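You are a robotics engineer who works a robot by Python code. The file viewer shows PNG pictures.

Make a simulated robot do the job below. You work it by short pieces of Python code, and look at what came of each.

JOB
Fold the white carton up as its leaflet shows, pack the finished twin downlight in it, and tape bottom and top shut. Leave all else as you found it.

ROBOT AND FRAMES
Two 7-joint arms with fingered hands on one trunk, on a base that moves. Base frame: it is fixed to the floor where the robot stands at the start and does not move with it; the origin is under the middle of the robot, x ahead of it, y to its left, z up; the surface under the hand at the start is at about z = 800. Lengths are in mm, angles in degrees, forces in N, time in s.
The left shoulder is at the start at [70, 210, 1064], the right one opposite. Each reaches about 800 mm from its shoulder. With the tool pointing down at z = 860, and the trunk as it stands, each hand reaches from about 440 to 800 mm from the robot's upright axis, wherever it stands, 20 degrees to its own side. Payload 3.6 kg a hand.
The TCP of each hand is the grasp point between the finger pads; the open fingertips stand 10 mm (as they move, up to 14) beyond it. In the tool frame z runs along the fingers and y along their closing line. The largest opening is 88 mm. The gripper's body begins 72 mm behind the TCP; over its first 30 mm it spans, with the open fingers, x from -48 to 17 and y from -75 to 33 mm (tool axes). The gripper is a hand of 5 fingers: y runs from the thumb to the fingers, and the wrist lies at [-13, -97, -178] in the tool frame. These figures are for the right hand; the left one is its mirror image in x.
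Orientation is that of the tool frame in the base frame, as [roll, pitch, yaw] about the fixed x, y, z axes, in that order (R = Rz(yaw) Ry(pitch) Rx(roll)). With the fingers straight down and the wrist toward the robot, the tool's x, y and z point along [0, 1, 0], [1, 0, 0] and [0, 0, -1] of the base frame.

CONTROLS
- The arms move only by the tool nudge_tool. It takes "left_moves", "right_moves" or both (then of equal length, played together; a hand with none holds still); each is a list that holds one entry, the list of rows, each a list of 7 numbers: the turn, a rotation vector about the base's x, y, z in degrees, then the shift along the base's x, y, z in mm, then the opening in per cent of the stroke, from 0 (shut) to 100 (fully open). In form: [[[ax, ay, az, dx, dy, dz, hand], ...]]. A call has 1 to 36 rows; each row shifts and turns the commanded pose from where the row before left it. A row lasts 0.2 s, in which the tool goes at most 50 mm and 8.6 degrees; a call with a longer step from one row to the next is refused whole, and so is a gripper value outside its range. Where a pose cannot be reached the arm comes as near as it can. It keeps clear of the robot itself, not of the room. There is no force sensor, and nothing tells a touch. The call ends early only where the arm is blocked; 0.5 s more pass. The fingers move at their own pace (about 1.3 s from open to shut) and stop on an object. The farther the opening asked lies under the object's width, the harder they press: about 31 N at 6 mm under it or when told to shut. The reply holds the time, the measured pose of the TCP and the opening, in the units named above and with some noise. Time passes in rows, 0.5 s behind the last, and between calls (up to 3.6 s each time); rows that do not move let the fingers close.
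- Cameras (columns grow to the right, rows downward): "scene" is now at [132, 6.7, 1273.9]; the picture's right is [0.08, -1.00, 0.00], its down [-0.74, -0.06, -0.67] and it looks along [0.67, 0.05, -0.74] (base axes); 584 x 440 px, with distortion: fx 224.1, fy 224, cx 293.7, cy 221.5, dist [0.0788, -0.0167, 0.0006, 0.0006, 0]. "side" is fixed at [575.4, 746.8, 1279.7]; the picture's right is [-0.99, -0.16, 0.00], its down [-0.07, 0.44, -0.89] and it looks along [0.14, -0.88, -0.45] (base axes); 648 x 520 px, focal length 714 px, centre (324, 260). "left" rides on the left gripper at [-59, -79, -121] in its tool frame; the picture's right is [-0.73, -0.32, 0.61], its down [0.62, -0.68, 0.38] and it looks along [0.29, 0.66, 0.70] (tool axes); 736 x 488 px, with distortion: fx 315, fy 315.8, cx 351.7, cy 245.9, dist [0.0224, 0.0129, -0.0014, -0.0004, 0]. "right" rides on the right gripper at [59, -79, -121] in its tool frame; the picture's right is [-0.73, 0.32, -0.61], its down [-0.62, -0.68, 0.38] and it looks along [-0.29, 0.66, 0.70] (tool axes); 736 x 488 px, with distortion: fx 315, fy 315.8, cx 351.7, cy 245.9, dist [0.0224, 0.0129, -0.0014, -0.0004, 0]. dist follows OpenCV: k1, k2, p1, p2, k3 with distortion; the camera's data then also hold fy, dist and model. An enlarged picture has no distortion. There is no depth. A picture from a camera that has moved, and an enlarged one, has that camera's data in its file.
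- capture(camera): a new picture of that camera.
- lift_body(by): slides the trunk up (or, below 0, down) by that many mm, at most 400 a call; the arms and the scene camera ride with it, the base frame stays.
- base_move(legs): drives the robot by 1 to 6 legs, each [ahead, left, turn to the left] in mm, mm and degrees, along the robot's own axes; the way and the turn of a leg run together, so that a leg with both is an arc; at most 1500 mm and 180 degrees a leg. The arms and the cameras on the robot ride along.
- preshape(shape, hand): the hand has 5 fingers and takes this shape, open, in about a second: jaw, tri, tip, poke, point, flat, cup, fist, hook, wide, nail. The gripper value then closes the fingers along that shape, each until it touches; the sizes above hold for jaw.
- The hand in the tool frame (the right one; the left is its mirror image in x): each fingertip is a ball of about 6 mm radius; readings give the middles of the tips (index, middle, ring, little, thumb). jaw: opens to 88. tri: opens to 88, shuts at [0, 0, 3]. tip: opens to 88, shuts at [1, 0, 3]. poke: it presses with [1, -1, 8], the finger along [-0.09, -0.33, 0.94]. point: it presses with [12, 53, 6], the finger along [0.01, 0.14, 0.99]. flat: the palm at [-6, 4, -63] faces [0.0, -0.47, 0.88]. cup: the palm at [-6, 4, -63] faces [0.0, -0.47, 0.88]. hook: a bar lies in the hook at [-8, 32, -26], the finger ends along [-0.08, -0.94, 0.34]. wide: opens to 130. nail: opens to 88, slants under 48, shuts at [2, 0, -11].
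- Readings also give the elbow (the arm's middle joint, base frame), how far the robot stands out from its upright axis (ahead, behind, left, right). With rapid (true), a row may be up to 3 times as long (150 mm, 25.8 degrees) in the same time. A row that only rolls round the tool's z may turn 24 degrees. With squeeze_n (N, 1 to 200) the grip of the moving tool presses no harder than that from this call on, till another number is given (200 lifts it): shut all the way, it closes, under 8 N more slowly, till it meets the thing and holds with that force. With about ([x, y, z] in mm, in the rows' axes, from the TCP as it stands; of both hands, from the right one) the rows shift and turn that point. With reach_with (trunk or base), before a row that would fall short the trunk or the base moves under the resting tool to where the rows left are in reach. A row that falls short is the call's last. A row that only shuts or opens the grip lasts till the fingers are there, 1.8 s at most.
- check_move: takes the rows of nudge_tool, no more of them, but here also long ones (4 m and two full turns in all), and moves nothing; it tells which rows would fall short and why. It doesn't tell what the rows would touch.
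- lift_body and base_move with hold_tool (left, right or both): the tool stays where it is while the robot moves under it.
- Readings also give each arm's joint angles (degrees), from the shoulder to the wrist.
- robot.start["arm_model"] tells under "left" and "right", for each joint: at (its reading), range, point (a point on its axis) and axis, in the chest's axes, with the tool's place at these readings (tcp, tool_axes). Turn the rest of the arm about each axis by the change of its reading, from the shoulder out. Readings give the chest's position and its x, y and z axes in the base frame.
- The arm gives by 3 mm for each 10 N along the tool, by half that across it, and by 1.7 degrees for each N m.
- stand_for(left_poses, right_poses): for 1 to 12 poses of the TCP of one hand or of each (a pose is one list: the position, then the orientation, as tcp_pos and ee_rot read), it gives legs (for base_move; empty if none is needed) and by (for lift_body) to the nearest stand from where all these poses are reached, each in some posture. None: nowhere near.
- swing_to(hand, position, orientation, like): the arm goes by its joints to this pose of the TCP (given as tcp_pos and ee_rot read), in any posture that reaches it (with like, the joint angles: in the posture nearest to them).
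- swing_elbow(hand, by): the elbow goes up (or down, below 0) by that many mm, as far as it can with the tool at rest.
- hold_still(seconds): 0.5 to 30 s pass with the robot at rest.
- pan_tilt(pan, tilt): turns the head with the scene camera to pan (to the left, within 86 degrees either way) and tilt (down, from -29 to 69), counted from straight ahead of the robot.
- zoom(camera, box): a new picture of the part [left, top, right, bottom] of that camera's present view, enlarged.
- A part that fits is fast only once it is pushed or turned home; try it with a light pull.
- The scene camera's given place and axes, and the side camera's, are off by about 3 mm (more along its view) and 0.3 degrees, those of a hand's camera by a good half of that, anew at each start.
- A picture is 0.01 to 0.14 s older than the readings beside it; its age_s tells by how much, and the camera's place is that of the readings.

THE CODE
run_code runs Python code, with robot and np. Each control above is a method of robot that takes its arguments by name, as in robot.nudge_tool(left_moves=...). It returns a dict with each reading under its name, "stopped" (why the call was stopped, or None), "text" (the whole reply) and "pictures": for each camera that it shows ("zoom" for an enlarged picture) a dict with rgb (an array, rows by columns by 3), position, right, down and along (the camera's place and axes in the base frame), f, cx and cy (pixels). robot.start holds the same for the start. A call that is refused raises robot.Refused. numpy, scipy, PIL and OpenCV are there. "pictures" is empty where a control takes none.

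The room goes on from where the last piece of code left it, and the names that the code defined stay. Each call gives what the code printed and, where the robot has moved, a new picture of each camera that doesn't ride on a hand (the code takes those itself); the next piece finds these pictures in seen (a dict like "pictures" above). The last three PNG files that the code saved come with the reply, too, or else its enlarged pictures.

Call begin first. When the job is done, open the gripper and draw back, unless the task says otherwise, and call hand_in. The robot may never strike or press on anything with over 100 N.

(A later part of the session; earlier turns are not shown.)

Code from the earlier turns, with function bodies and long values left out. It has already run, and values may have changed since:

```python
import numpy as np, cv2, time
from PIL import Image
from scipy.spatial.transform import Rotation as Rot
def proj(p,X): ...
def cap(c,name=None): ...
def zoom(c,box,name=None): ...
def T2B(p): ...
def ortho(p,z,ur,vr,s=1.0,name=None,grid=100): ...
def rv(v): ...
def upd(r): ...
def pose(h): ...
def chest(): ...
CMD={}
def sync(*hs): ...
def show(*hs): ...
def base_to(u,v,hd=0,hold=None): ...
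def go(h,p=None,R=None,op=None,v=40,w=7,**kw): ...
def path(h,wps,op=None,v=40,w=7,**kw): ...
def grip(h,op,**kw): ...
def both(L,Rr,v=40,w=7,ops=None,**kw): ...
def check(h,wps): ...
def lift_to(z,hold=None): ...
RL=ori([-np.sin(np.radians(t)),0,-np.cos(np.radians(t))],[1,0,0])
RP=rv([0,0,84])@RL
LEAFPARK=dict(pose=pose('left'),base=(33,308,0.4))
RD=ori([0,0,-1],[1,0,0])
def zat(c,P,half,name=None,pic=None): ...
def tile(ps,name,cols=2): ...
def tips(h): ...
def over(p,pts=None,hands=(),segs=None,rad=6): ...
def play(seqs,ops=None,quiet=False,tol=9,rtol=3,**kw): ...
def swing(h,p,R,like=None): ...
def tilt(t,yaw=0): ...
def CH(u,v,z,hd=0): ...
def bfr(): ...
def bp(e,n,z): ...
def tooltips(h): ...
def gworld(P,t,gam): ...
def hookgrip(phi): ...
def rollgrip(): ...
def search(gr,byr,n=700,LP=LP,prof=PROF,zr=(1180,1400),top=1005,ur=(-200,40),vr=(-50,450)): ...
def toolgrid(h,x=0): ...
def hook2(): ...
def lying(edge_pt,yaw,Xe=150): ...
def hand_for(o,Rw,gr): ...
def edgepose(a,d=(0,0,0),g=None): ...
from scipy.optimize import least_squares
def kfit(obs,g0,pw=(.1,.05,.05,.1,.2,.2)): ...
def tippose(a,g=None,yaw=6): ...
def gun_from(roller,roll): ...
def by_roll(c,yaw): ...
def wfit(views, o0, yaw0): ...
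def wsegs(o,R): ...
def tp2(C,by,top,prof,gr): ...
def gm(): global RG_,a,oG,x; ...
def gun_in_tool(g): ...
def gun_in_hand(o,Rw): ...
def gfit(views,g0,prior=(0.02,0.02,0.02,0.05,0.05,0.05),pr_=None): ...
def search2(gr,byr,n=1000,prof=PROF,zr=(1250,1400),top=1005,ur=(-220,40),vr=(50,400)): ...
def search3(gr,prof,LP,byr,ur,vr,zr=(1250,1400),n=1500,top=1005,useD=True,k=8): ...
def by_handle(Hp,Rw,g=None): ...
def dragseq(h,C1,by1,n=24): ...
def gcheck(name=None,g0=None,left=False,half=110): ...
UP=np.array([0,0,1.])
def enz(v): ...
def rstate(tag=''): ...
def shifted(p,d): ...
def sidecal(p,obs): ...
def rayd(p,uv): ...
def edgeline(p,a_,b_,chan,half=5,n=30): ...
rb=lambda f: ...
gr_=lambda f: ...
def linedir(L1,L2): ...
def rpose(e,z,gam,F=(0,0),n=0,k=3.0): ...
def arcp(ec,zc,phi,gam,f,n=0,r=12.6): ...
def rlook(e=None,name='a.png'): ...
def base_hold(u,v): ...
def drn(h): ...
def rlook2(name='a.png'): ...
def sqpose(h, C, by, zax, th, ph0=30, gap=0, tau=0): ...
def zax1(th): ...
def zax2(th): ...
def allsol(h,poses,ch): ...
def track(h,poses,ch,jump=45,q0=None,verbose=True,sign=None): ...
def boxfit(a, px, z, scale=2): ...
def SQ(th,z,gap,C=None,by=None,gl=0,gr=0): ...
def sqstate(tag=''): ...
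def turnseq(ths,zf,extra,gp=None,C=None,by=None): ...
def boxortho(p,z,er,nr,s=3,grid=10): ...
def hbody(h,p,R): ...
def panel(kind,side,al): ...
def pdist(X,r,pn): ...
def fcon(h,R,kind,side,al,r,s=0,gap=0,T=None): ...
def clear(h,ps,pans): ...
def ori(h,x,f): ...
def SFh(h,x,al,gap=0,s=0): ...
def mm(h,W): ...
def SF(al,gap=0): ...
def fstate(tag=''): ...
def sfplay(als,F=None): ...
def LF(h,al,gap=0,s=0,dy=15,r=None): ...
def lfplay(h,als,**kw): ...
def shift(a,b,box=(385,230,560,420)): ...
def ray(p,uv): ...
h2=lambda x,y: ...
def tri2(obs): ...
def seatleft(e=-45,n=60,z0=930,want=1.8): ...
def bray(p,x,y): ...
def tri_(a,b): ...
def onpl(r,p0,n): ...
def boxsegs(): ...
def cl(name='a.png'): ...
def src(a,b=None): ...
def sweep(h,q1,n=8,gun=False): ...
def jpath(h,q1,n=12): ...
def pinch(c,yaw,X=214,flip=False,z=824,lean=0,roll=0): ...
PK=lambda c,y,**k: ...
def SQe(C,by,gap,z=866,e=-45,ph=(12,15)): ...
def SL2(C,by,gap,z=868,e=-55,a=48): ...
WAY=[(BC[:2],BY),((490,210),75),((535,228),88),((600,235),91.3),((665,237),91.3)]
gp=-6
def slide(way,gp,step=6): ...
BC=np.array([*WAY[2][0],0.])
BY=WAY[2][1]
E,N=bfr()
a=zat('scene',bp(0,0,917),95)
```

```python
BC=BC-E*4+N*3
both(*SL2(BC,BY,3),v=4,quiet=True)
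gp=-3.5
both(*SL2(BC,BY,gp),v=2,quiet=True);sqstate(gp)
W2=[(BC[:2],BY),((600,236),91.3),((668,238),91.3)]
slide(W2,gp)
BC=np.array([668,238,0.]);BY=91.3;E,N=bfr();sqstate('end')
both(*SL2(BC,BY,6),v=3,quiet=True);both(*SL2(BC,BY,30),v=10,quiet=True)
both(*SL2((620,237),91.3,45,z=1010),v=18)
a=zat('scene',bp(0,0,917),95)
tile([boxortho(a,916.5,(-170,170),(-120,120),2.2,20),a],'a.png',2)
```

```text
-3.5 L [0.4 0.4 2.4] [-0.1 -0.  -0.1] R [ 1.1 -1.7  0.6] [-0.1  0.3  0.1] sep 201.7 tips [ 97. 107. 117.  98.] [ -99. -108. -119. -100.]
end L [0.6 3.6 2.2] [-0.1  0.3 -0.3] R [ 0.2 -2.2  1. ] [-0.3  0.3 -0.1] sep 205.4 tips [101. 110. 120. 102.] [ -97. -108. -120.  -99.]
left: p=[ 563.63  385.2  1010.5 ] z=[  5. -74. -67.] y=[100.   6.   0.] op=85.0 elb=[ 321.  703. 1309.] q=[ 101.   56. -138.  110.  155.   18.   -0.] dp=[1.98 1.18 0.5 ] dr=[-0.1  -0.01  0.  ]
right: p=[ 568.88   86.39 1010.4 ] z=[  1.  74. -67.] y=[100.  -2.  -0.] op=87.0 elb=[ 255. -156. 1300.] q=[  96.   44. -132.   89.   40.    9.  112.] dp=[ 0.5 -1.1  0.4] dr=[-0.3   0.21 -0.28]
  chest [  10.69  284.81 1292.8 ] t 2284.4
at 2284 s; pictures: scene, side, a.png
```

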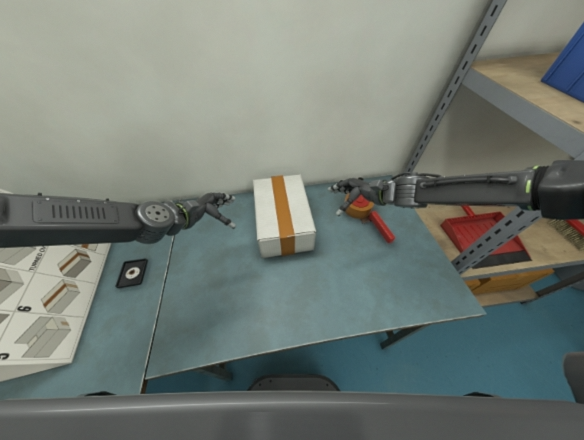

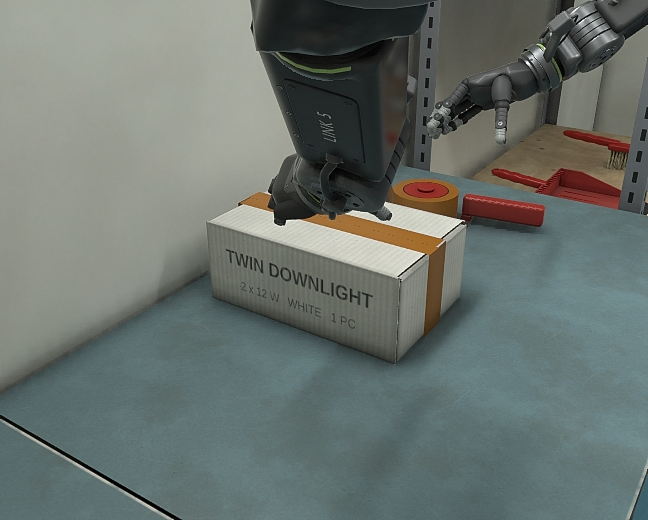

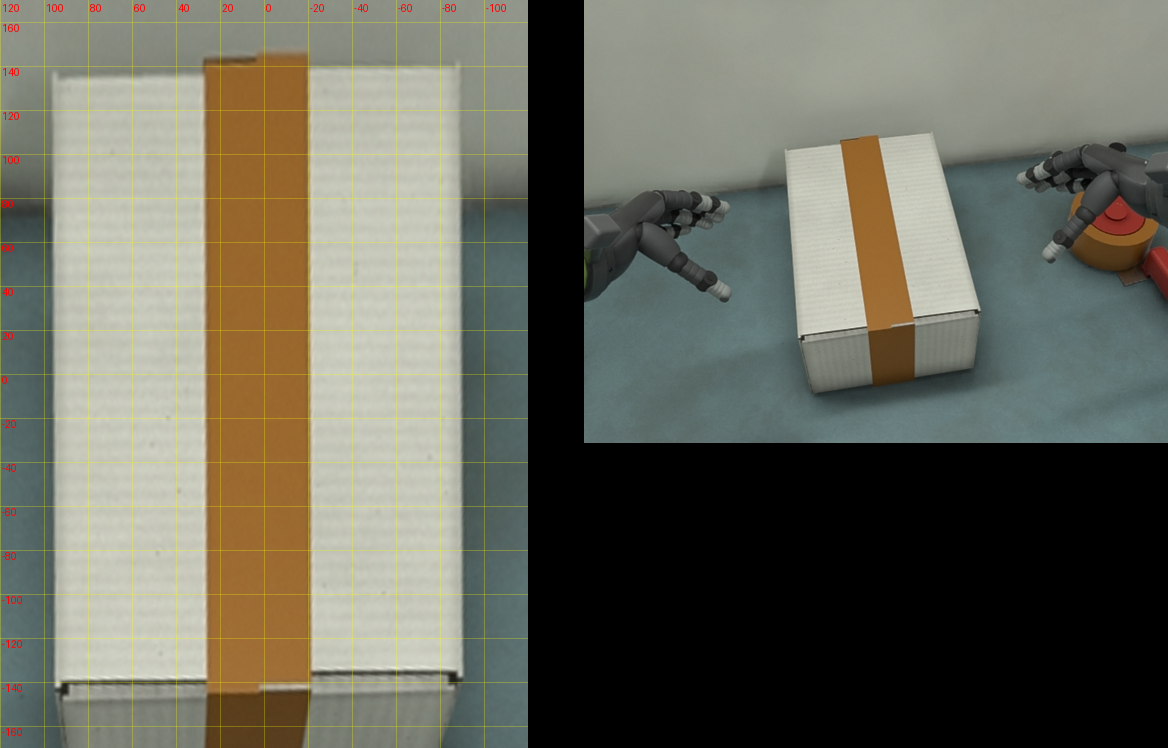

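```python
lift_to(1400)
r=check('right',[((420,20,1130),tilt(15,20)),((300,-60,1080),tilt(10,30))])
if 'every row' in r['text']: path('right',[((420,20,1130),tilt(15,20)),((300,-60,1080),tilt(10,30))],v=25,w=6)
print(RL.round(2),RP.round(2),LEAFPARK)
RP2=rv([0,0,1.3])@RP
WL=[((480,700,1250),rv([0,0,40])@RD),((497,915,1200),RP2),((497,971,1120),RP2),((497,971,1044),RP2),((497,900,1076),RP2),((497,900,1200),RP2),((500,660,1230),rv([0,0,42])@RL),((430,450,1230),rv([0,0,5])@RL)]
WL=[(np.array(p,float),R) for p,R in WL]
for sg in (1,-1): sc,qs,ps=track('left',WL,CH(28,312,1400,1.5),jump=60,sign=sg)
show('left')
```

```text
right every row is in reach
right fingertips at the last pose, as now bent (base frame): [[292.0, -168.0, 1083.0], [297.0, -182.0, 1085.0], [298.0, -196.0, 1088.0], [295.0, -209.0, 1103.0], [198.0, -183.0, 1070.0]]
right: p=[ 299.38  -62.14 1079.1 ] z=[ 15.   9. -98.] y=[85. 49. 18.] op=87.0 elb=[ -34. -229. 1395.] q=[  82.  102. -122.  131.   70.  -13.   -8.] dp=[-0.62 -2.14 -0.9 ] dr=[ 0.31  0.06 -0.  ]
  chest [   9.49  284.05 1404.4 ] t 2290.1
[[ 0.    0.91 -0.41]
 [ 1.    0.    0.  ]
 [ 0.   -0.41 -0.91]] [[-0.99  0.1  -0.04]
 [ 0.1   0.91 -0.4 ]
 [ 0.   -0.41 -0.91]] {'pose': (array([ 513.75,  953.6 , 1048.3 ]), array([[-0.99,  0.1 , -0.04],
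       [ 0.11,  0.91, -0.41],
       [-0.01, -0.41, -0.91]])), 'base': (33, 308, 0.4)}
left margin -99
   [ 480.  700. 1250.] 1 [ 135.   76. -135.  124.   61.  -80.   87.] wr [ 398.  647. 1428.] el [ 162.  819. 1452.]
   [ 497.  915. 1200.] 6 [ 118.   68. -135.   61.   95.  -75.   74.] wr [ 483.  900. 1402.] el [ 210.  803. 1447.]
   [ 497.  971. 1120.] 5 [ 73.  61. -75.  33.  75. -76.  57.] wr [ 483.  956. 1322.] el [ 249.  784. 1358.]
   [ 497.  971. 1044.] -9 [  74.   48. -135.   11.  135.  -60.   45.] wr [ 481.  953. 1246.] el [ 290.  744. 1321.]
   [ 497.  900. 1076.] 7 [ 64.  68. -75.  60.  74. -74.  77.] wr [ 483.  885. 1278.] el [ 211.  802. 1346.]
   [ 497.  900. 1200.] 5 [ 120.   69. -135.   66.   94.  -76.   78.] wr [ 483.  885. 1402.] el [ 205.  805. 1447.]
   [ 500.  660. 1230.] -14 [ 82.  67. -75. 104.  76. -95.  75.] wr [ 480.  659. 1432.] el [ 227.  799. 1389.]
   [ 430.  450. 1230.] 12 [ 134.   35. -135.  124.   99.  -56.   80.] wr [ 413.  461. 1432.] el [ 288.  687. 1570.]
left margin -99
   [ 480.  700. 1250.] 1 [ 135.   76. -135.  124.   61.  -80.   87.] wr [ 398.  647. 1428.] el [ 162.  819. 1452.]
   [ 497.  915. 1200.] 6 [ 118.   68. -135.   61.   95.  -75.   74.] wr [ 483.  900. 1402.] el [ 210.  803. 1447.]
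   [ 497.  971. 1120.] 5 [ 73.  61. -75.  33.  75. -76.  57.] wr [ 483.  956. 1322.] el [ 249.  784. 1358.]
   [ 497.  971. 1044.] -9 [  74.   48. -135.   11.  135.  -60.   45.] wr [ 481.  953. 1246.] el [ 290.  744. 1321.]
   [ 497.  900. 1076.] 7 [ 64.  68. -75.  60.  74. -74.  77.] wr [ 483.  885. 1278.] el [ 211.  802. 1346.]
   [ 497.  900. 1200.] 5 [ 120.   69. -135.   66.   94.  -76.   78.] wr [ 483.  885. 1402.] el [ 205.  805. 1447.]
   [ 500.  660. 1230.] -14 [ 82.  67. -75. 104.  76. -95.  75.] wr [ 480.  659. 1432.] el [ 227.  799. 1389.]
   [ 430.  450. 1230.] 12 [ 134.   35. -135.  124.   99.  -56.   80.] wr [ 413.  461. 1432.] el [ 288.  687. 1570.]
left: p=[ 562.17  384.54 1117.8 ] z=[  5. -74. -67.] y=[100.   6.  -0.] op=85.0 elb=[ 319.  701. 1416.] q=[ 100.   56. -138.  109.  154.   18.    1.] dp=[-1.45 -0.43 -0.2 ] dr=[ 0.2   0.08 -0.17]
  chest [   9.49  284.05 1404.4 ] t 2290.1
at 2290 s; pictures: scene, side
```

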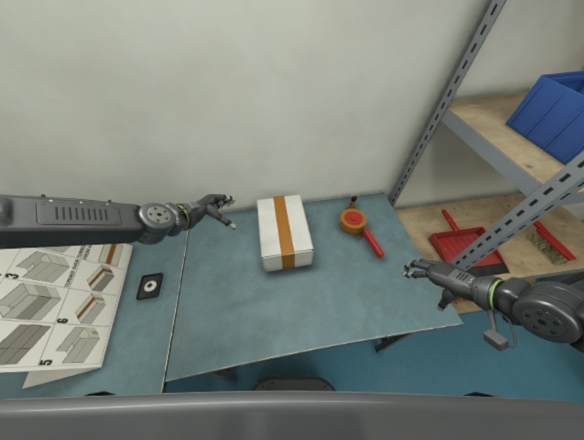

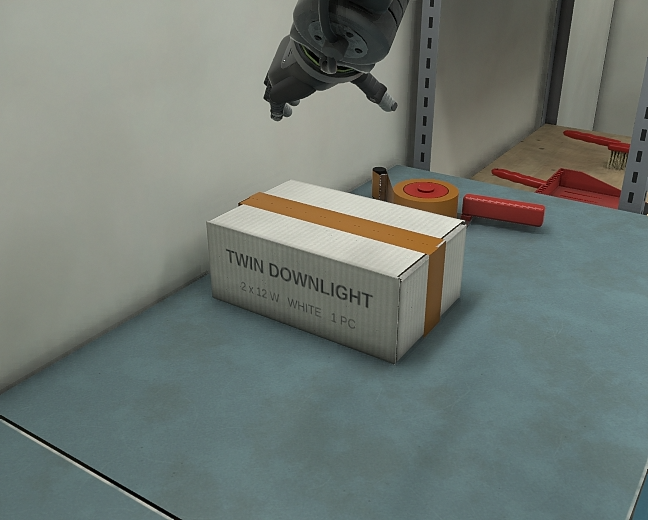

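```python
def LR(yaw,b): return rv([0,0,yaw])@RL@rv([0,b,0])
print(LR(85.3,25).round(2))
for b in (0,-15,-25,-35):
    R0=LR(85.3,b)
    WA=[((497,971,1044)-R0[:,2]*70,R0),((497,971,1044),R0),((497,900,1076),R0),((497,880,1130),R0),((490,720,1130),LR(60,b)),((450,560,1130),LR(30,b)),((400,400,1130),LR(0,b))]
    WA=[(np.array(p,float),R) for p,R in WA]
    WB=[(np.array(p,float),LR(-5,b)) for p in ((370,260,1130),(357,136,1120),(357,136,1074),(424,136,1044))]
    for z in (1400,1340):
        M,Q,P=allsol('left',WA,CH(28,312,z,1.5));M2,Q2,P2=allsol('left',WB,CH(-19,185,z,1.5))
        print(b,z,M.max(1).round(),M2.max(1).round())
```

```text
[[-0.89  0.07 -0.45]
 [ 0.25  0.91 -0.33]
 [ 0.39 -0.41 -0.83]]
0 1400 [-50.  -9.  18.  12.  12.  12.  15.] [18.  4.  4.  8.]
0 1340 [-50.  11.  12.   5.   6.  12.  16.] [18.  6.  5.  8.]
-15 1400 [23. 23. 28. 21. 20. 20. 14.] [20. 16. 16. 16.]
-15 1340 [20. 27. 21. 12. 12. 15. 12.] [18. 17. 16. 17.]
-25 1400 [36. 32. 38. 31. 27. 18. 13.] [18. 23. 24. 22.]
-25 1340 [27. 36. 30. 18. 18. 15. 10.] [16. 23. 24. 23.]
-35 1400 [45. 39. 47. 38. 31. 17. 12.] [18. 23. 27. 27.]
-35 1340 [47. 45. 39. 34. 28. 13.  9.] [15. 20. 22. 27.]
at 2290 s; pictures: none, as the robot has not moved
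```

```python
base_to(24,306,1.5);show('left','right')
b=-25;R0=LR(85.3,b);pg=np.array([497,971,1044.])
WA=[((480,640,1200),LR(50,b)),((490,860,1180),R0),(pg+[0,35,75],R0),(pg,R0),((497,900,1076),R0),((497,880,1130),R0),((490,720,1130),LR(60,b)),((450,560,1130),LR(30,b)),((410,420,1130),LR(5,b))]
WA=[(np.array(p,float),R) for p,R in WA]
sc,qs,ps=track('left',WA,chest(),jump=50,sign=1)
sweep('left',qs[0],6)
robot.pan_tilt(pan=48,tilt=40)
```

```text
base [ 25.34 305.65   0.  ] 1.3999999999999986 None
left: p=[ 560.65  490.86 1118.1 ] z=[ 16. -73. -67.] y=[98. 21. -0.] op=85.0 elb=[ 274.  765. 1417.] q=[ 100.   56. -138.  109.  154.   18.    1.] dp=[0. 0. 0.] dr=[0. 0. 0.]
right: p=[ 370.34    8.78 1080.5 ] z=[ 13.  11. -98.] y=[77. 62. 18.] op=87.0 elb=[  66. -209. 1396.] q=[  82.  102. -122.  131.   70.  -13.   -8.] dp=[0. 0. 0.] dr=[0. 0. 0.]
  chest [  28.13  307.23 1405.4 ] t 2292.2
left margin -99
   [ 480.  640. 1200.] 19 [ 114.   83. -120.  121.   74.  -62.  103.] wr [ 398.  676. 1382.] el [ 146.  822. 1418.]
   [ 490.  860. 1180.] 12 [ 127.   90. -135.   94.   74.  -62.  106.] wr [ 402.  842. 1362.] el [ 112.  826. 1402.]
   [ 497. 1006. 1119.] 24 [  81.   74. -105.   44.  107.  -47.   64.] wr [ 409.  988. 1301.] el [ 192.  809. 1382.]
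   [ 497.  971. 1044.] 12 [  87.   69. -135.   49.  -55.   30. -114.] wr [ 409.  953. 1226.] el [ 211.  801. 1379.]
   [ 497.  900. 1076.] 27 [  91.   81. -120.   77.   81.  -40.  101.] wr [ 409.  882. 1258.] el [ 156.  819. 1392.]
   [ 497.  880. 1130.] 12 [ 115.   85. -135.   86. -103.   50.  -75.] wr [ 409.  862. 1312.] el [ 135.  824. 1408.]
   [ 490.  720. 1130.] 12 [ 116.   84. -135.  109.   70.  -50.  104.] wr [ 402.  742. 1312.] el [ 139.  823. 1410.]
   [ 450.  560. 1130.] 19 [ 59.  77. -75. 125.  64. -59.  94.] wr [ 385.  622. 1312.] el [ 169.  813. 1363.]
   [ 410.  420. 1130.] 12 [ 111.   49. -135.  131.   62.  -39.  109.] wr [ 377.  504. 1312.] el [ 296.  740. 1465.]
[ 557.  492. 1120.] wr [ 432.  609. 1229.] el [ 272.  767. 1417.]
[ 533.  475. 1153.] wr [ 433.  619. 1255.] el [ 253.  780. 1421.]
[ 507.  476. 1173.] wr [ 431.  630. 1282.] el [ 233.  791. 1424.]
[ 486.  494. 1181.] wr [ 427.  641. 1308.] el [ 212.  801. 1425.]
[ 475.  528. 1183.] wr [ 420.  653. 1333.] el [ 190.  810. 1425.]
[ 474.  577. 1187.] wr [ 410.  665. 1358.] el [ 168.  816. 1422.]
[ 480.  640. 1200.] wr [ 398.  676. 1382.] el [ 146.  822. 1418.]
at 2294 s; pictures: scene, side
```

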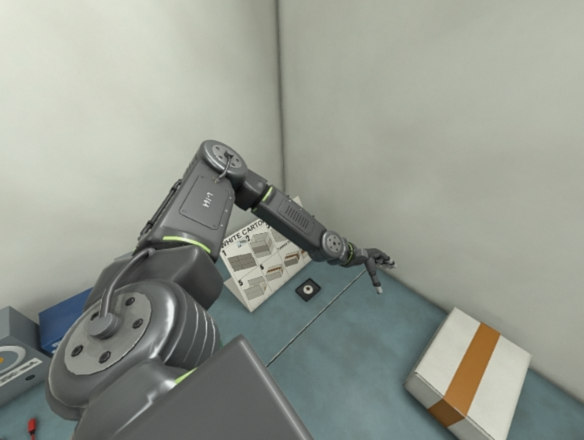

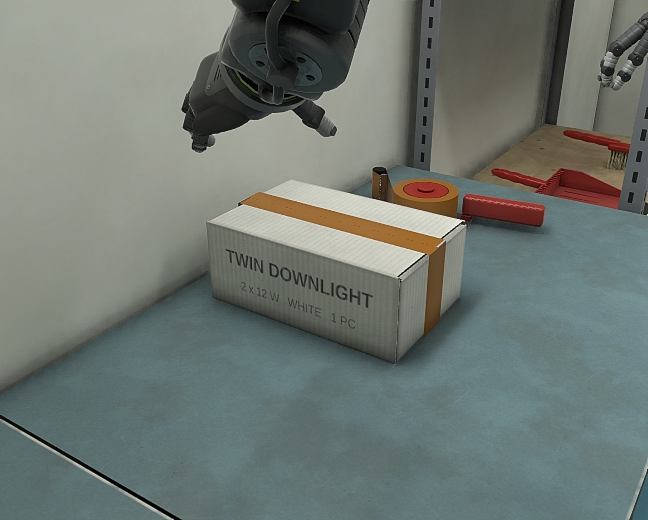

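```python
swing('left',*WA[0],like=[80,78,-85,121,72,-68,98])
r=check('left',WA[1:])
V1=[cap('scene'),cap('left')]
tile(V1,'a.png',2)
```

```text
left: p=[ 480.8   639.27 1201.3 ] z=[  9. -56. -83.] y=[ 59.  70. -41.] op=84.9 elb=[ 143.  821. 1396.] q=[ 101.   84. -103.  121.   76.  -67.  101.] dp=[0. 0. 0.] dr=[0. 0. 0.]
  chest [  28.33  306.55 1389.6 ] t 2296.3
left every row is in reach
left fingertips at the last pose, as now bent (base frame): [[586.0, 196.0, 1111.0], [589.0, 208.0, 1104.0], [593.0, 222.0, 1101.0], [599.0, 239.0, 1111.0], [502.0, 231.0, 1150.0]]
at 2296 s; pictures: scene, side, a.png
```

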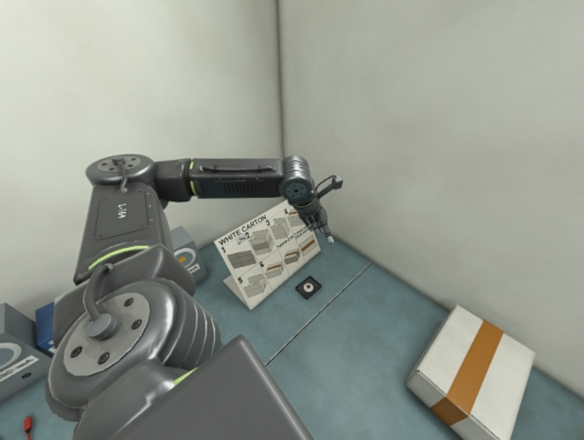

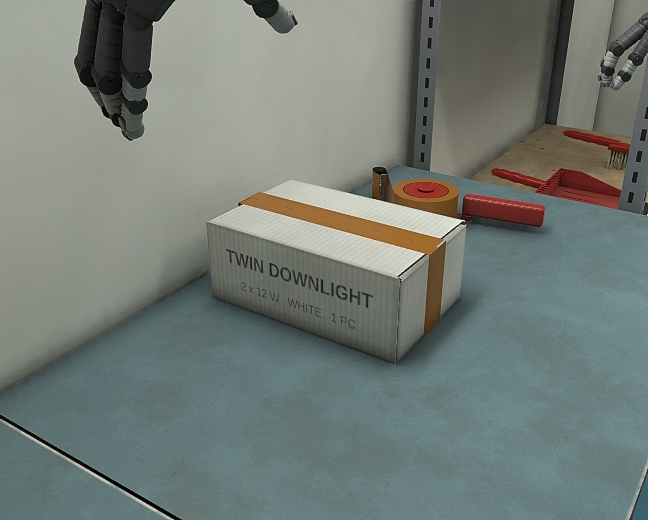

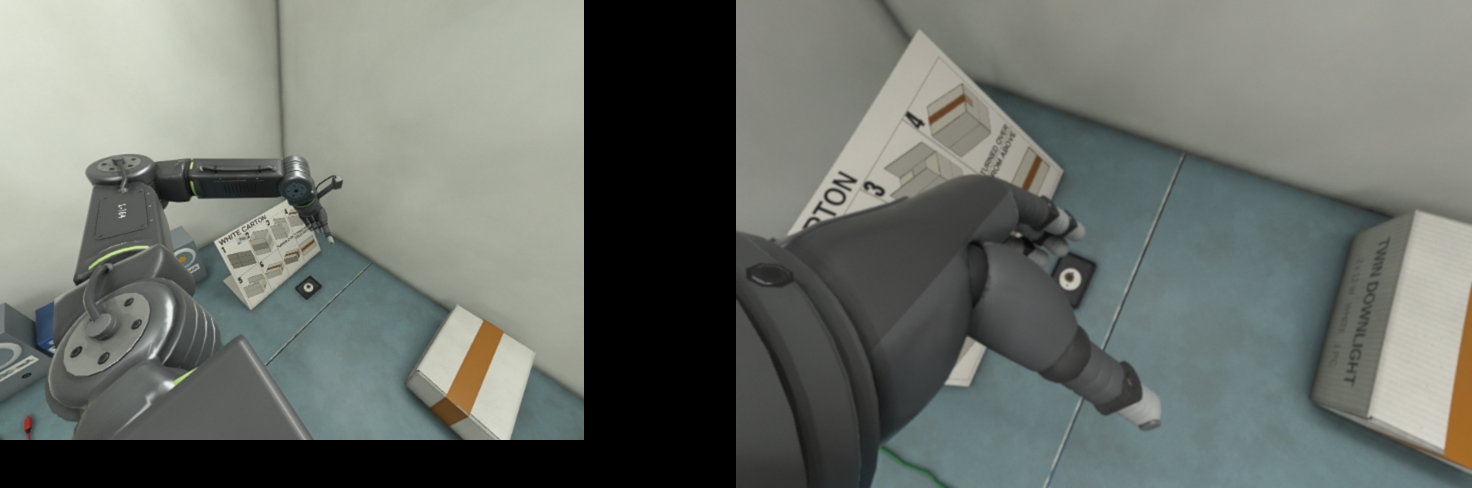

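```python
a=zoom('scene',[200,190,360,311]);bq_=zoom('left',[60,0,460,265])
Image.fromarray(a['rgb']).resize((1168,880),Image.LANCZOS).save('a.png')
Image.fromarray(ortho(a,1067,(230,780),(760,1100),2,grid=50)).save('b.png')
tile([ortho(a,802,(230,780),(680,1000),1.5,grid=50),ortho(V1[1],802,(230,780),(680,1000),1.5,grid=50),ortho(V1[1],1067,(230,780),(760,1080),1.5,grid=50)],'c.png',3)
```

```text
at 2296 s; pictures: a.png, b.png, c.png
```

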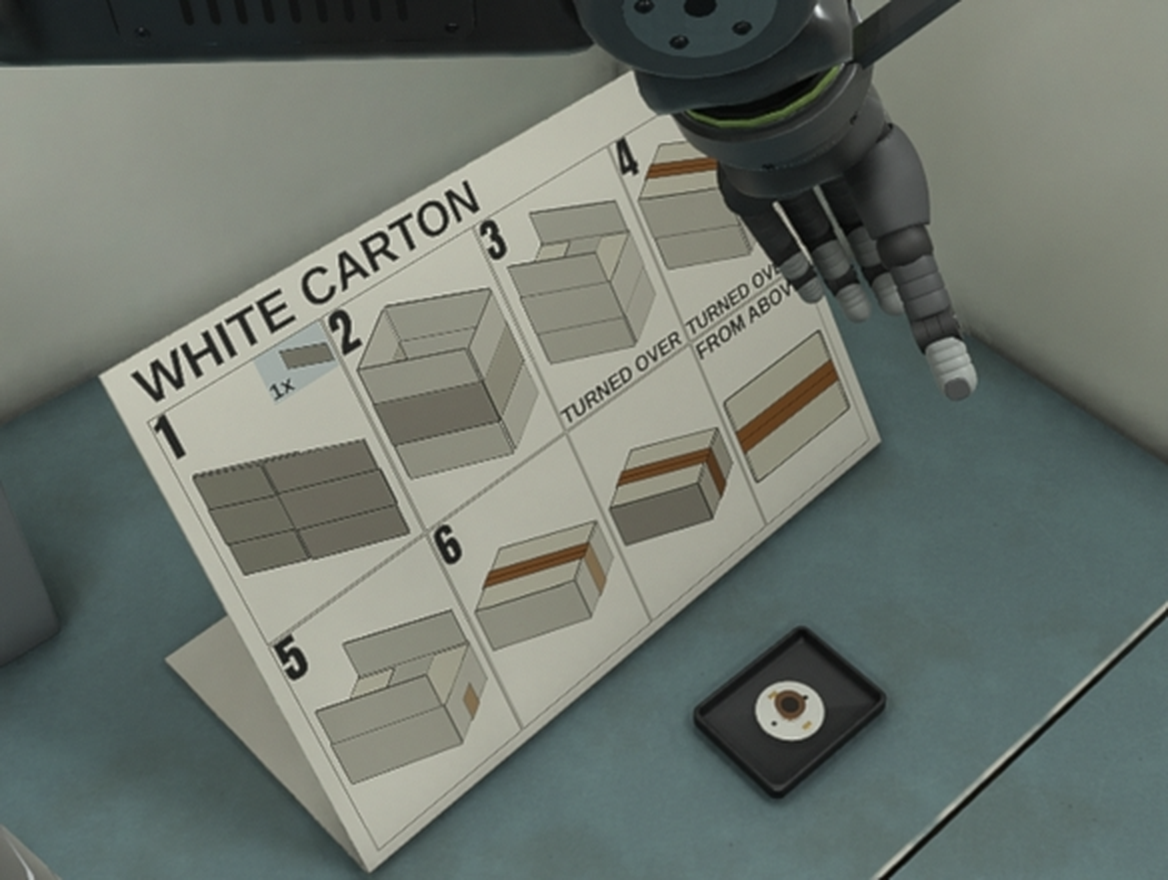

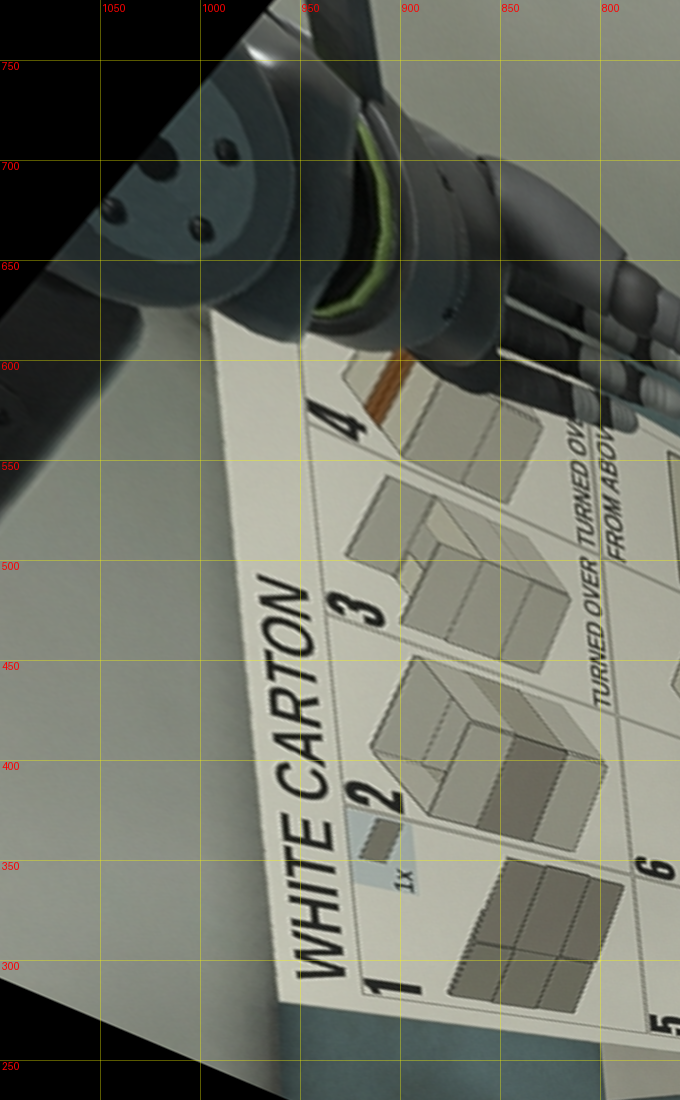

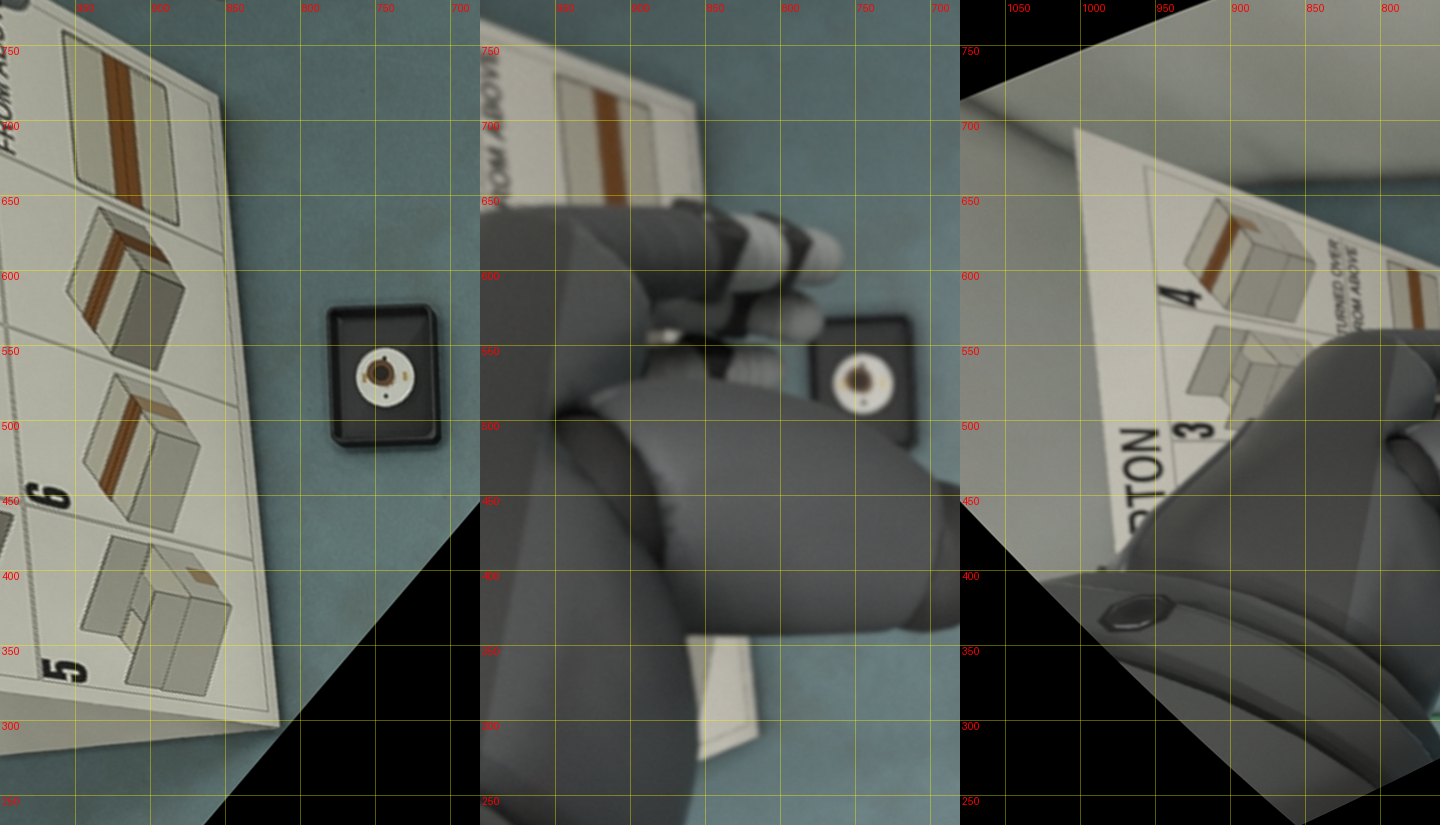

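```python
b=-25;YL=95.7;R0=LR(91,b);nL=rv([0,0,YL])@[1,0,0.];pg=np.array([487,982,1044.4])-nL*11.5;ax=nL*0.5+UP*0.866
W=[(np.array([488,860,1190.]),R0),(pg+ax*85,R0)]
arc=[(pg+nL*(d-138)+[0,0,800+np.sqrt(281**2-d*d)-1044.8],R0) for d in (128,115,100,85,70)]
r=check('left',W+[(pg,R0)]+arc+[(arc[-1][0]+[0,-20,55],R0)]+WA[6:])
if 'every row' in r['text']: path('left',W,op=70,v=22,w=5)
print(tips('left').round())
tl_=[(np.array([279,961,1067.]),np.array([695,1003,1067.]))]
tile([over(zat('scene',pg,70),segs=tl_),over(cap('left'),segs=tl_)],'a.png',2)
```

```text
left every row is in reach
left fingertips at the last pose, as now bent (base frame): [[586.0, 196.0, 1111.0], [588.0, 209.0, 1104.0], [593.0, 222.0, 1101.0], [599.0, 239.0, 1111.0], [502.0, 231.0, 1150.0]]
left: p=[ 483.75 1014.01 1118.8 ] z=[ 43. -36. -83.] y=[ -1.  92. -40.] op=61.5 elb=[ 173.  813. 1382.] q=[  81.   78. -103.   49.   99.  -48.   74.] dp=[-0.18  1.16  0.79] dr=[ 0.33  0.08 -0.3 ]
  chest [  27.91  306.26 1401.5 ] t 2301.0
[[ 489. 1048. 1103.]
 [ 477. 1045. 1097.]
 [ 463. 1044. 1095.]
 [ 446. 1048. 1099.]
 [ 485.  979. 1131.]]
at 2301 s; pictures: scene, side, a.png
```

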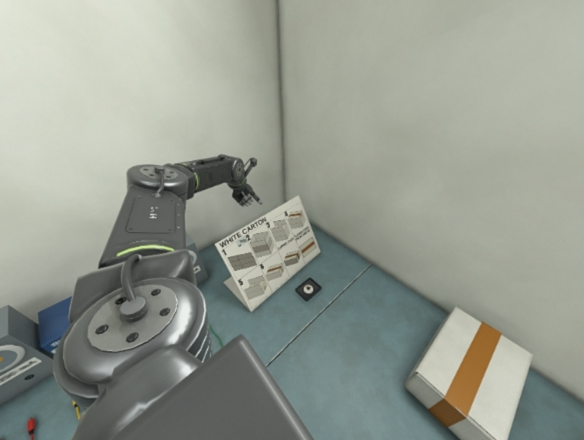

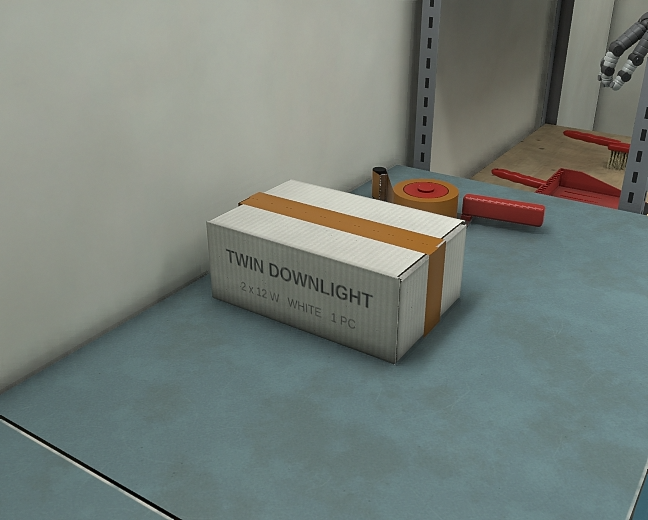

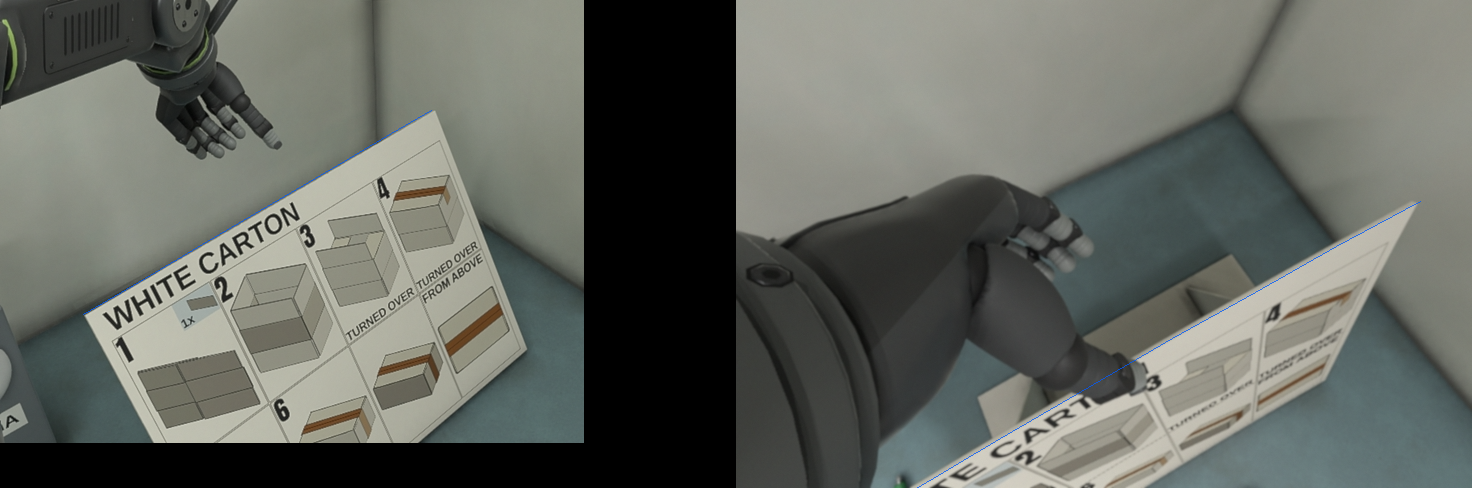

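```python
go('left',pg,R0,v=15,quiet=True)
a0=cap('left')
grip('left',0,squeeze_n=10);print(tooltips('left').round(1))
grip('left',0,squeeze_n=20);print(tooltips('left').round(1))
tile([over(a0,segs=tl_),over(zat('scene',pg-[0,50,100],80),segs=tl_),over(cap('left'),segs=tl_)],'a.png',2)
```

```text
left: p=[ 489.4   972.15 1045.7 ] z=[ 43. -36. -83.] y=[ -1.  92. -40.] op=0.2 elb=[ 176.  810. 1362.] q=[  72.   76. -105.   57.   96.  -37.   86.] dp=[1.26 1.59 1.3 ] dr=[ 0.33  0.08 -0.2 ]
  chest [  28.37  306.46 1401.5 ] t 2306.7
[[ -3.5   3.    2.7]
 [  9.    2.8   3.2]
 [ 22.8   0.3   0.6]
 [ 35.6   1.1 -10.6]
 [  0.1  -7.9   3.1]]
left: p=[ 489.13  972.03 1045.8 ] z=[ 43. -36. -83.] y=[ -1.  92. -40.] op=0.2 elb=[ 176.  810. 1362.] q=[  72.   76. -105.   57.   96.  -37.   86.] dp=[0.99 1.47 1.4 ] dr=[ 0.33  0.08 -0.2 ]
  chest [  28.09  306.34 1401.5 ] t 2307.4
[[ -3.8   3.    4.3]
 [  8.1   2.6   2.7]
 [ 22.8   0.3   0.6]
 [ 35.6   1.1 -10.6]
 [ -0.4  -7.8   1.6]]
at 2307 s; pictures: scene, side, a.png
```

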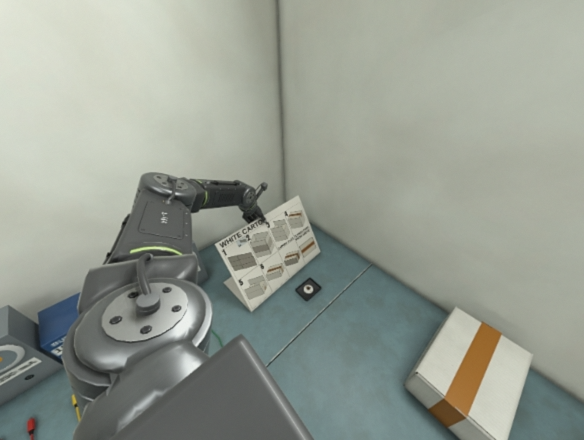

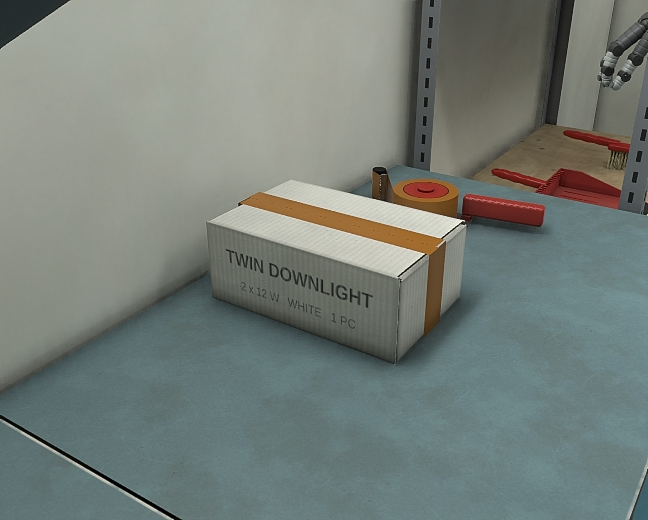

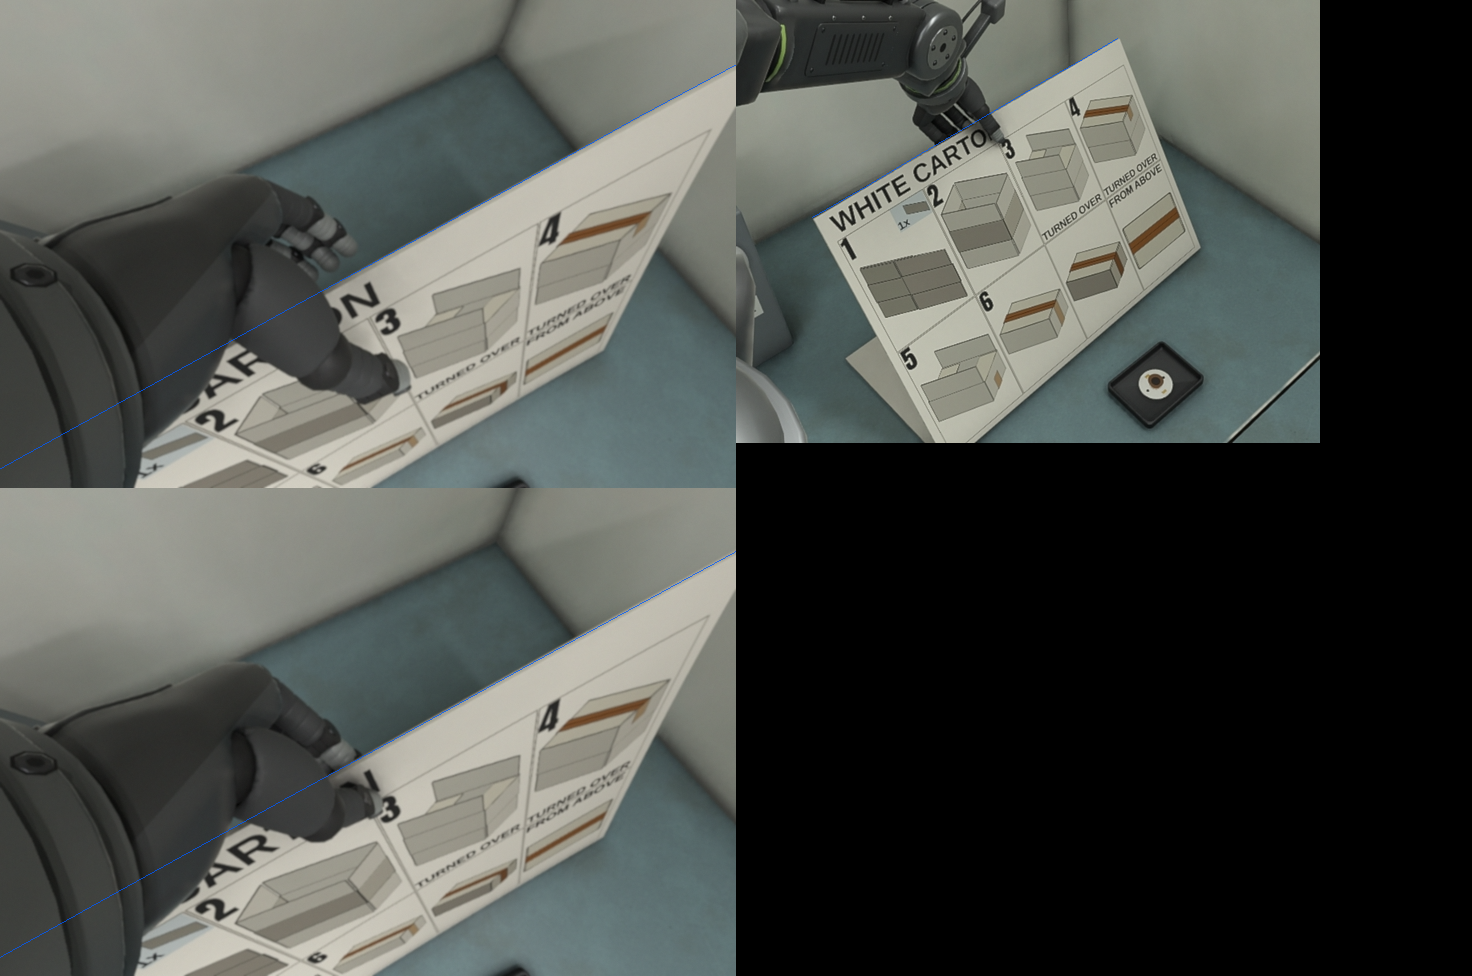

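```python
def LR2(yaw,t,b=-25): return rv([0,0,yaw])@ori([-np.sin(np.radians(t)),0,-np.cos(np.radians(t))],[1,0,0])@rv([0,b,0])
arc=[(pg+nL*(d-138)+[0,0,800+np.sqrt(281**2-d*d)-1044.8+1],LR2(91,t)) for d,t in ((128,23),(115,21),(100,19),(85,17),(70,15))]
W=arc+[(arc[-1][0]+[0,0,22],LR2(91,15))]
r=check('left',W+[((490,880,1140),LR2(88,15)),((480,720,1140),LR2(58,15)),((440,560,1140),LR2(28,15)),((400,420,1140),LR2(0,15))])
path('left',W,v=6,w=1)
upd(robot.hold_still(seconds=1.5));print(tooltips('left').round(1))
a=zat('scene',pg-[0,70,110],90);tile([a,cap('left')],'a.png',2)
```

```text
Traceback (most recent call last):
  File "code369", line 2, in <module>
    arc=[(pg+nL*(d-138)+[0,0,800+np.sqrt(281**2-d*d)-1044.8+1],LR2(91,t)) for d,t in ((128,23),(115,21),(100,19),(85,17),(70,15))]
                                                               ~~~^^^^^^
  File "code369", line 1, in LR2
    def LR2(yaw,t,b=-25): return rv([0,0,yaw])@ori([-np.sin(np.radians(t)),0,-np.cos(np.radians(t))],[1,0,0])@rv([0,b,0])
                                               ~~~^^^^^^^^^^^^^^^^^^^^^^^^^^^^^^^^^^^^^^^^^^^^^^^^^^^^^^^^^^^
TypeError: ori() missing 1 required positional argument: 'f'
at 2307 s; pictures: none, as the robot has not moved
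```

```python
def LR2(yaw,t,b=-25): return rv([0,0,yaw])@rv([0,t-24,0])@RL@rv([0,b,0])
print(LR2(0,15,0).round(3),np.abs(LR2(91,24)-R0).max())
arc=[(pg+nL*(d-138)+[0,0,800+np.sqrt(281**2-d*d)-1044.8+1],LR2(91,t)) for d,t in ((128,23),(115,21),(100,19),(85,17),(70,15))]
W=arc+[(arc[-1][0]+[0,0,22],LR2(91,15))]
CARRY=[(np.array(p,float),LR2(y,15)) for p,y in (((490,880,1140),88),((480,720,1140),58),((440,560,1140),28),((400,420,1140),0))]
r=check('left',W+CARRY)
assert abs(LR2(0,15,0)[0,2]+0.259)<0.01
path('left',W,v=6,w=1)
upd(robot.hold_still(seconds=1.5));print(tooltips('left').round(1))
a=zat('scene',pg-[0,70,110],90);tile([a,cap('left')],'a.png',2)
```

```text
[[ 0.    0.97 -0.26]
 [ 1.    0.    0.  ]
 [ 0.   -0.26 -0.97]] 0.0
left every row is in reach
left fingertips at the last pose, as now bent (base frame): [[537.0, 214.0, 1138.0], [539.0, 225.0, 1134.0], [543.0, 239.0, 1130.0], [551.0, 254.0, 1135.0], [529.0, 221.0, 1141.0]]
left: p=[ 494.02  904.06 1093.1 ] z=[ 42. -23. -88.] y=[ -2.  97. -26.] op=0.2 elb=[ 140.  823. 1385.] q=[  80.   84. -103.   86.   60.  -50.  119.] dp=[-0.88  1.17 -1.64] dr=[-0.16  0.27  0.17]
  chest [  28.28  306.42 1401.5 ] t 2311.5
[[-3.6  4.   3.8]
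 [ 9.4  2.5  3. ]
 [23.6 -1.6 -0.5]
 [35.  -0.5 -9.2]
 [-0.4 -7.8  1.6]]
at 2313 s; pictures: scene, side, a.png
```

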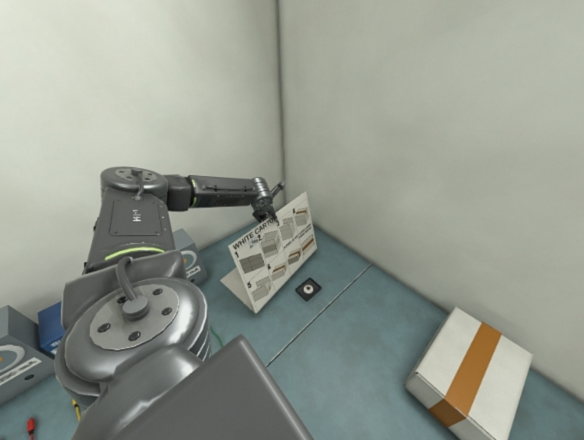

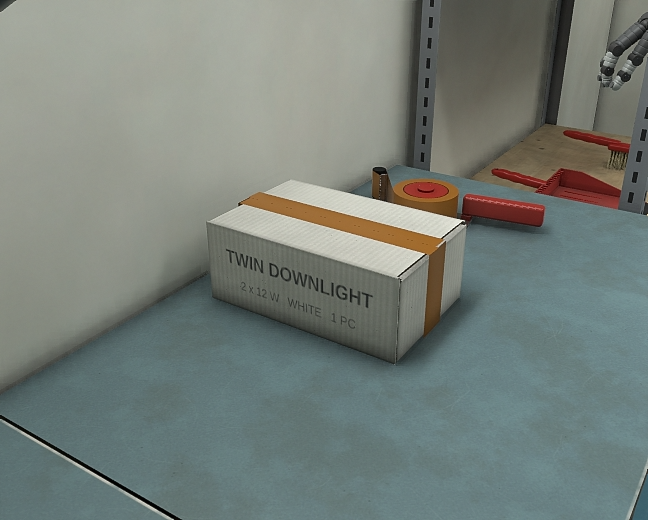

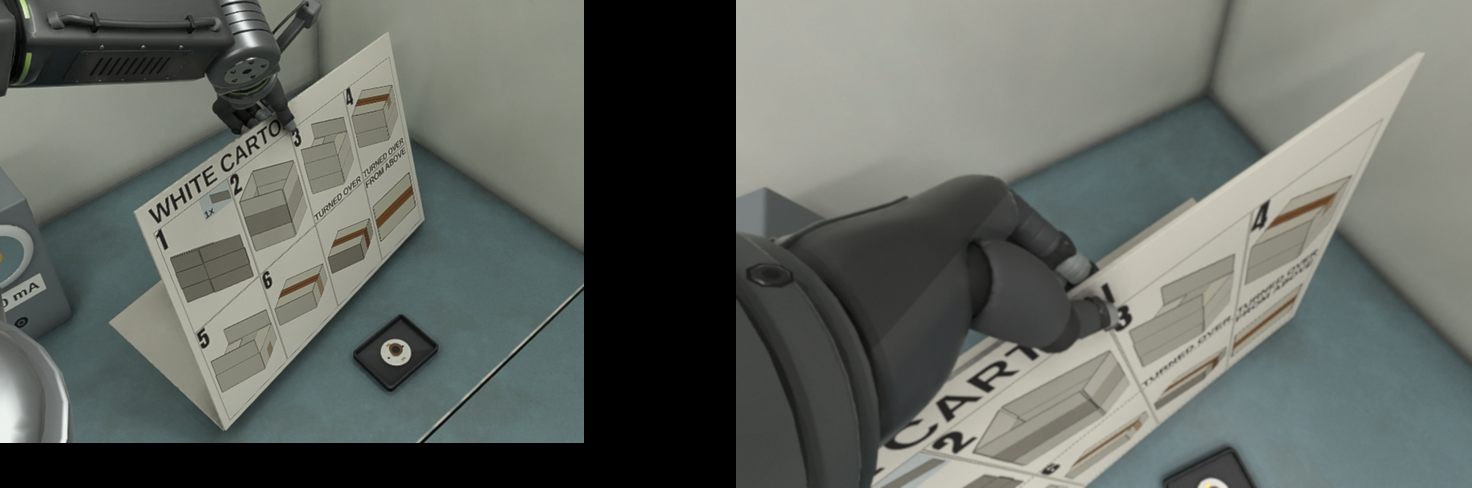

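```python
LPTS=dict(TL=(147,210,266.5),TR=(147,-210,266.5),BL=(0,211,1.5),BR=(0,-211,1.5),KL=(189,211,2),KR=(189,-211,2))
def lfit(obs,o0,R0_):
    def res(x):
        R=rv(x[3:])@R0_;o=o0+x[:3]
        return np.concatenate([proj(p,T2B(o+R@np.array(LPTS[k],float)))[0]-uv for p,k,uv in obs])
    s=least_squares(res,np.zeros(6));R=rv(s.x[3:])@R0_;o=o0+s.x[:3]
    print('rms',np.sqrt(np.mean(s.fun**2)).round(2),'o',o.round(1),'ypr',Rot.from_matrix(R).as_euler('ZYX',degrees=True).round(1));return o,R
def lsegs(o,R): return [(o+R@np.array(LPTS[a_],float),o+R@np.array(LPTS[b_],float)) for a_,b_ in (('TL','TR'),('TR','BR'),('BR','BL'),('BL','TL'),('BL','KL'),('KL','KR'),('KR','BR'))]
pl=cap('left')
oL,RLf=lfit([(a,'TL',(134,210)),(a,'TR',(387,32)),(a,'BR',(424,219)),(a,'BL',(224,431)),(a,'KL',(109,322)),(pl,'TR',(1422-736,53)),(pl,'BR',(1296-736,318))],np.array([503,835,820.]),rv([0,0,100])@rv([0,-15,0]))
p,R=pose('left');LIH=(R.T@RLf,R.T@(oL-p));print('pinch in leaflet',(RLf.T@(p-oL)).round(1))
def leafw(pr_=None):
    p,R=pr_ or pose('left');return p+R@LIH[1],R@LIH[0]
for w in CARRY:
    o,R=leafw(w);print({k:(o+R@np.array(v,float)).round().tolist() for k,v in LPTS.items() if k[0]!='T'})
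go('left',CMD['left'][0]+[0,0,40],v=8,quiet=True)
path('left',CARRY[:2],v=12,w=2)
robot.pan_tilt(pan=30,tilt=48)
s=cap('scene');tile([over(s,segs=lsegs(*leafw())),cap('left')],'a.png',2)
```

```text
rms 1.24 o [503.3 827.5 820.7] ypr [101.9 -12.3   2.7]
pinch in leaflet [133.1   4.9 249.8]
{'BL': [288.0, 769.0, 877.0], 'BR': [704.0, 838.0, 860.0], 'KL': [260.0, 952.0, 919.0], 'KR': [676.0, 1020.0, 901.0]}
{'BL': [250.0, 725.0, 877.0], 'BR': [644.0, 576.0, 860.0], 'KL': [317.0, 897.0, 919.0], 'KR': [711.0, 748.0, 901.0]}
{'BL': [243.0, 679.0, 877.0], 'BR': [510.0, 353.0, 860.0], 'KL': [387.0, 795.0, 919.0], 'KR': [654.0, 469.0, 901.0]}
{'BL': [282.0, 618.0, 877.0], 'BR': [365.0, 204.0, 860.0], 'KL': [463.0, 652.0, 919.0], 'KR': [546.0, 239.0, 901.0]}
left: p=[ 479.49  719.26 1141.2 ] z=[ 23. -42. -88.] y=[ 51.  82. -26.] op=0.2 elb=[ 114.  825. 1394.] q=[ 79.  90. -96. 118.  55. -56. 109.] dp=[-0.51 -0.74  1.2 ] dr=[0.27 0.2  0.19]
  chest [  28.15  304.5  1401.  ] t 2318.4
at 2320 s; pictures: scene, side, a.png
```

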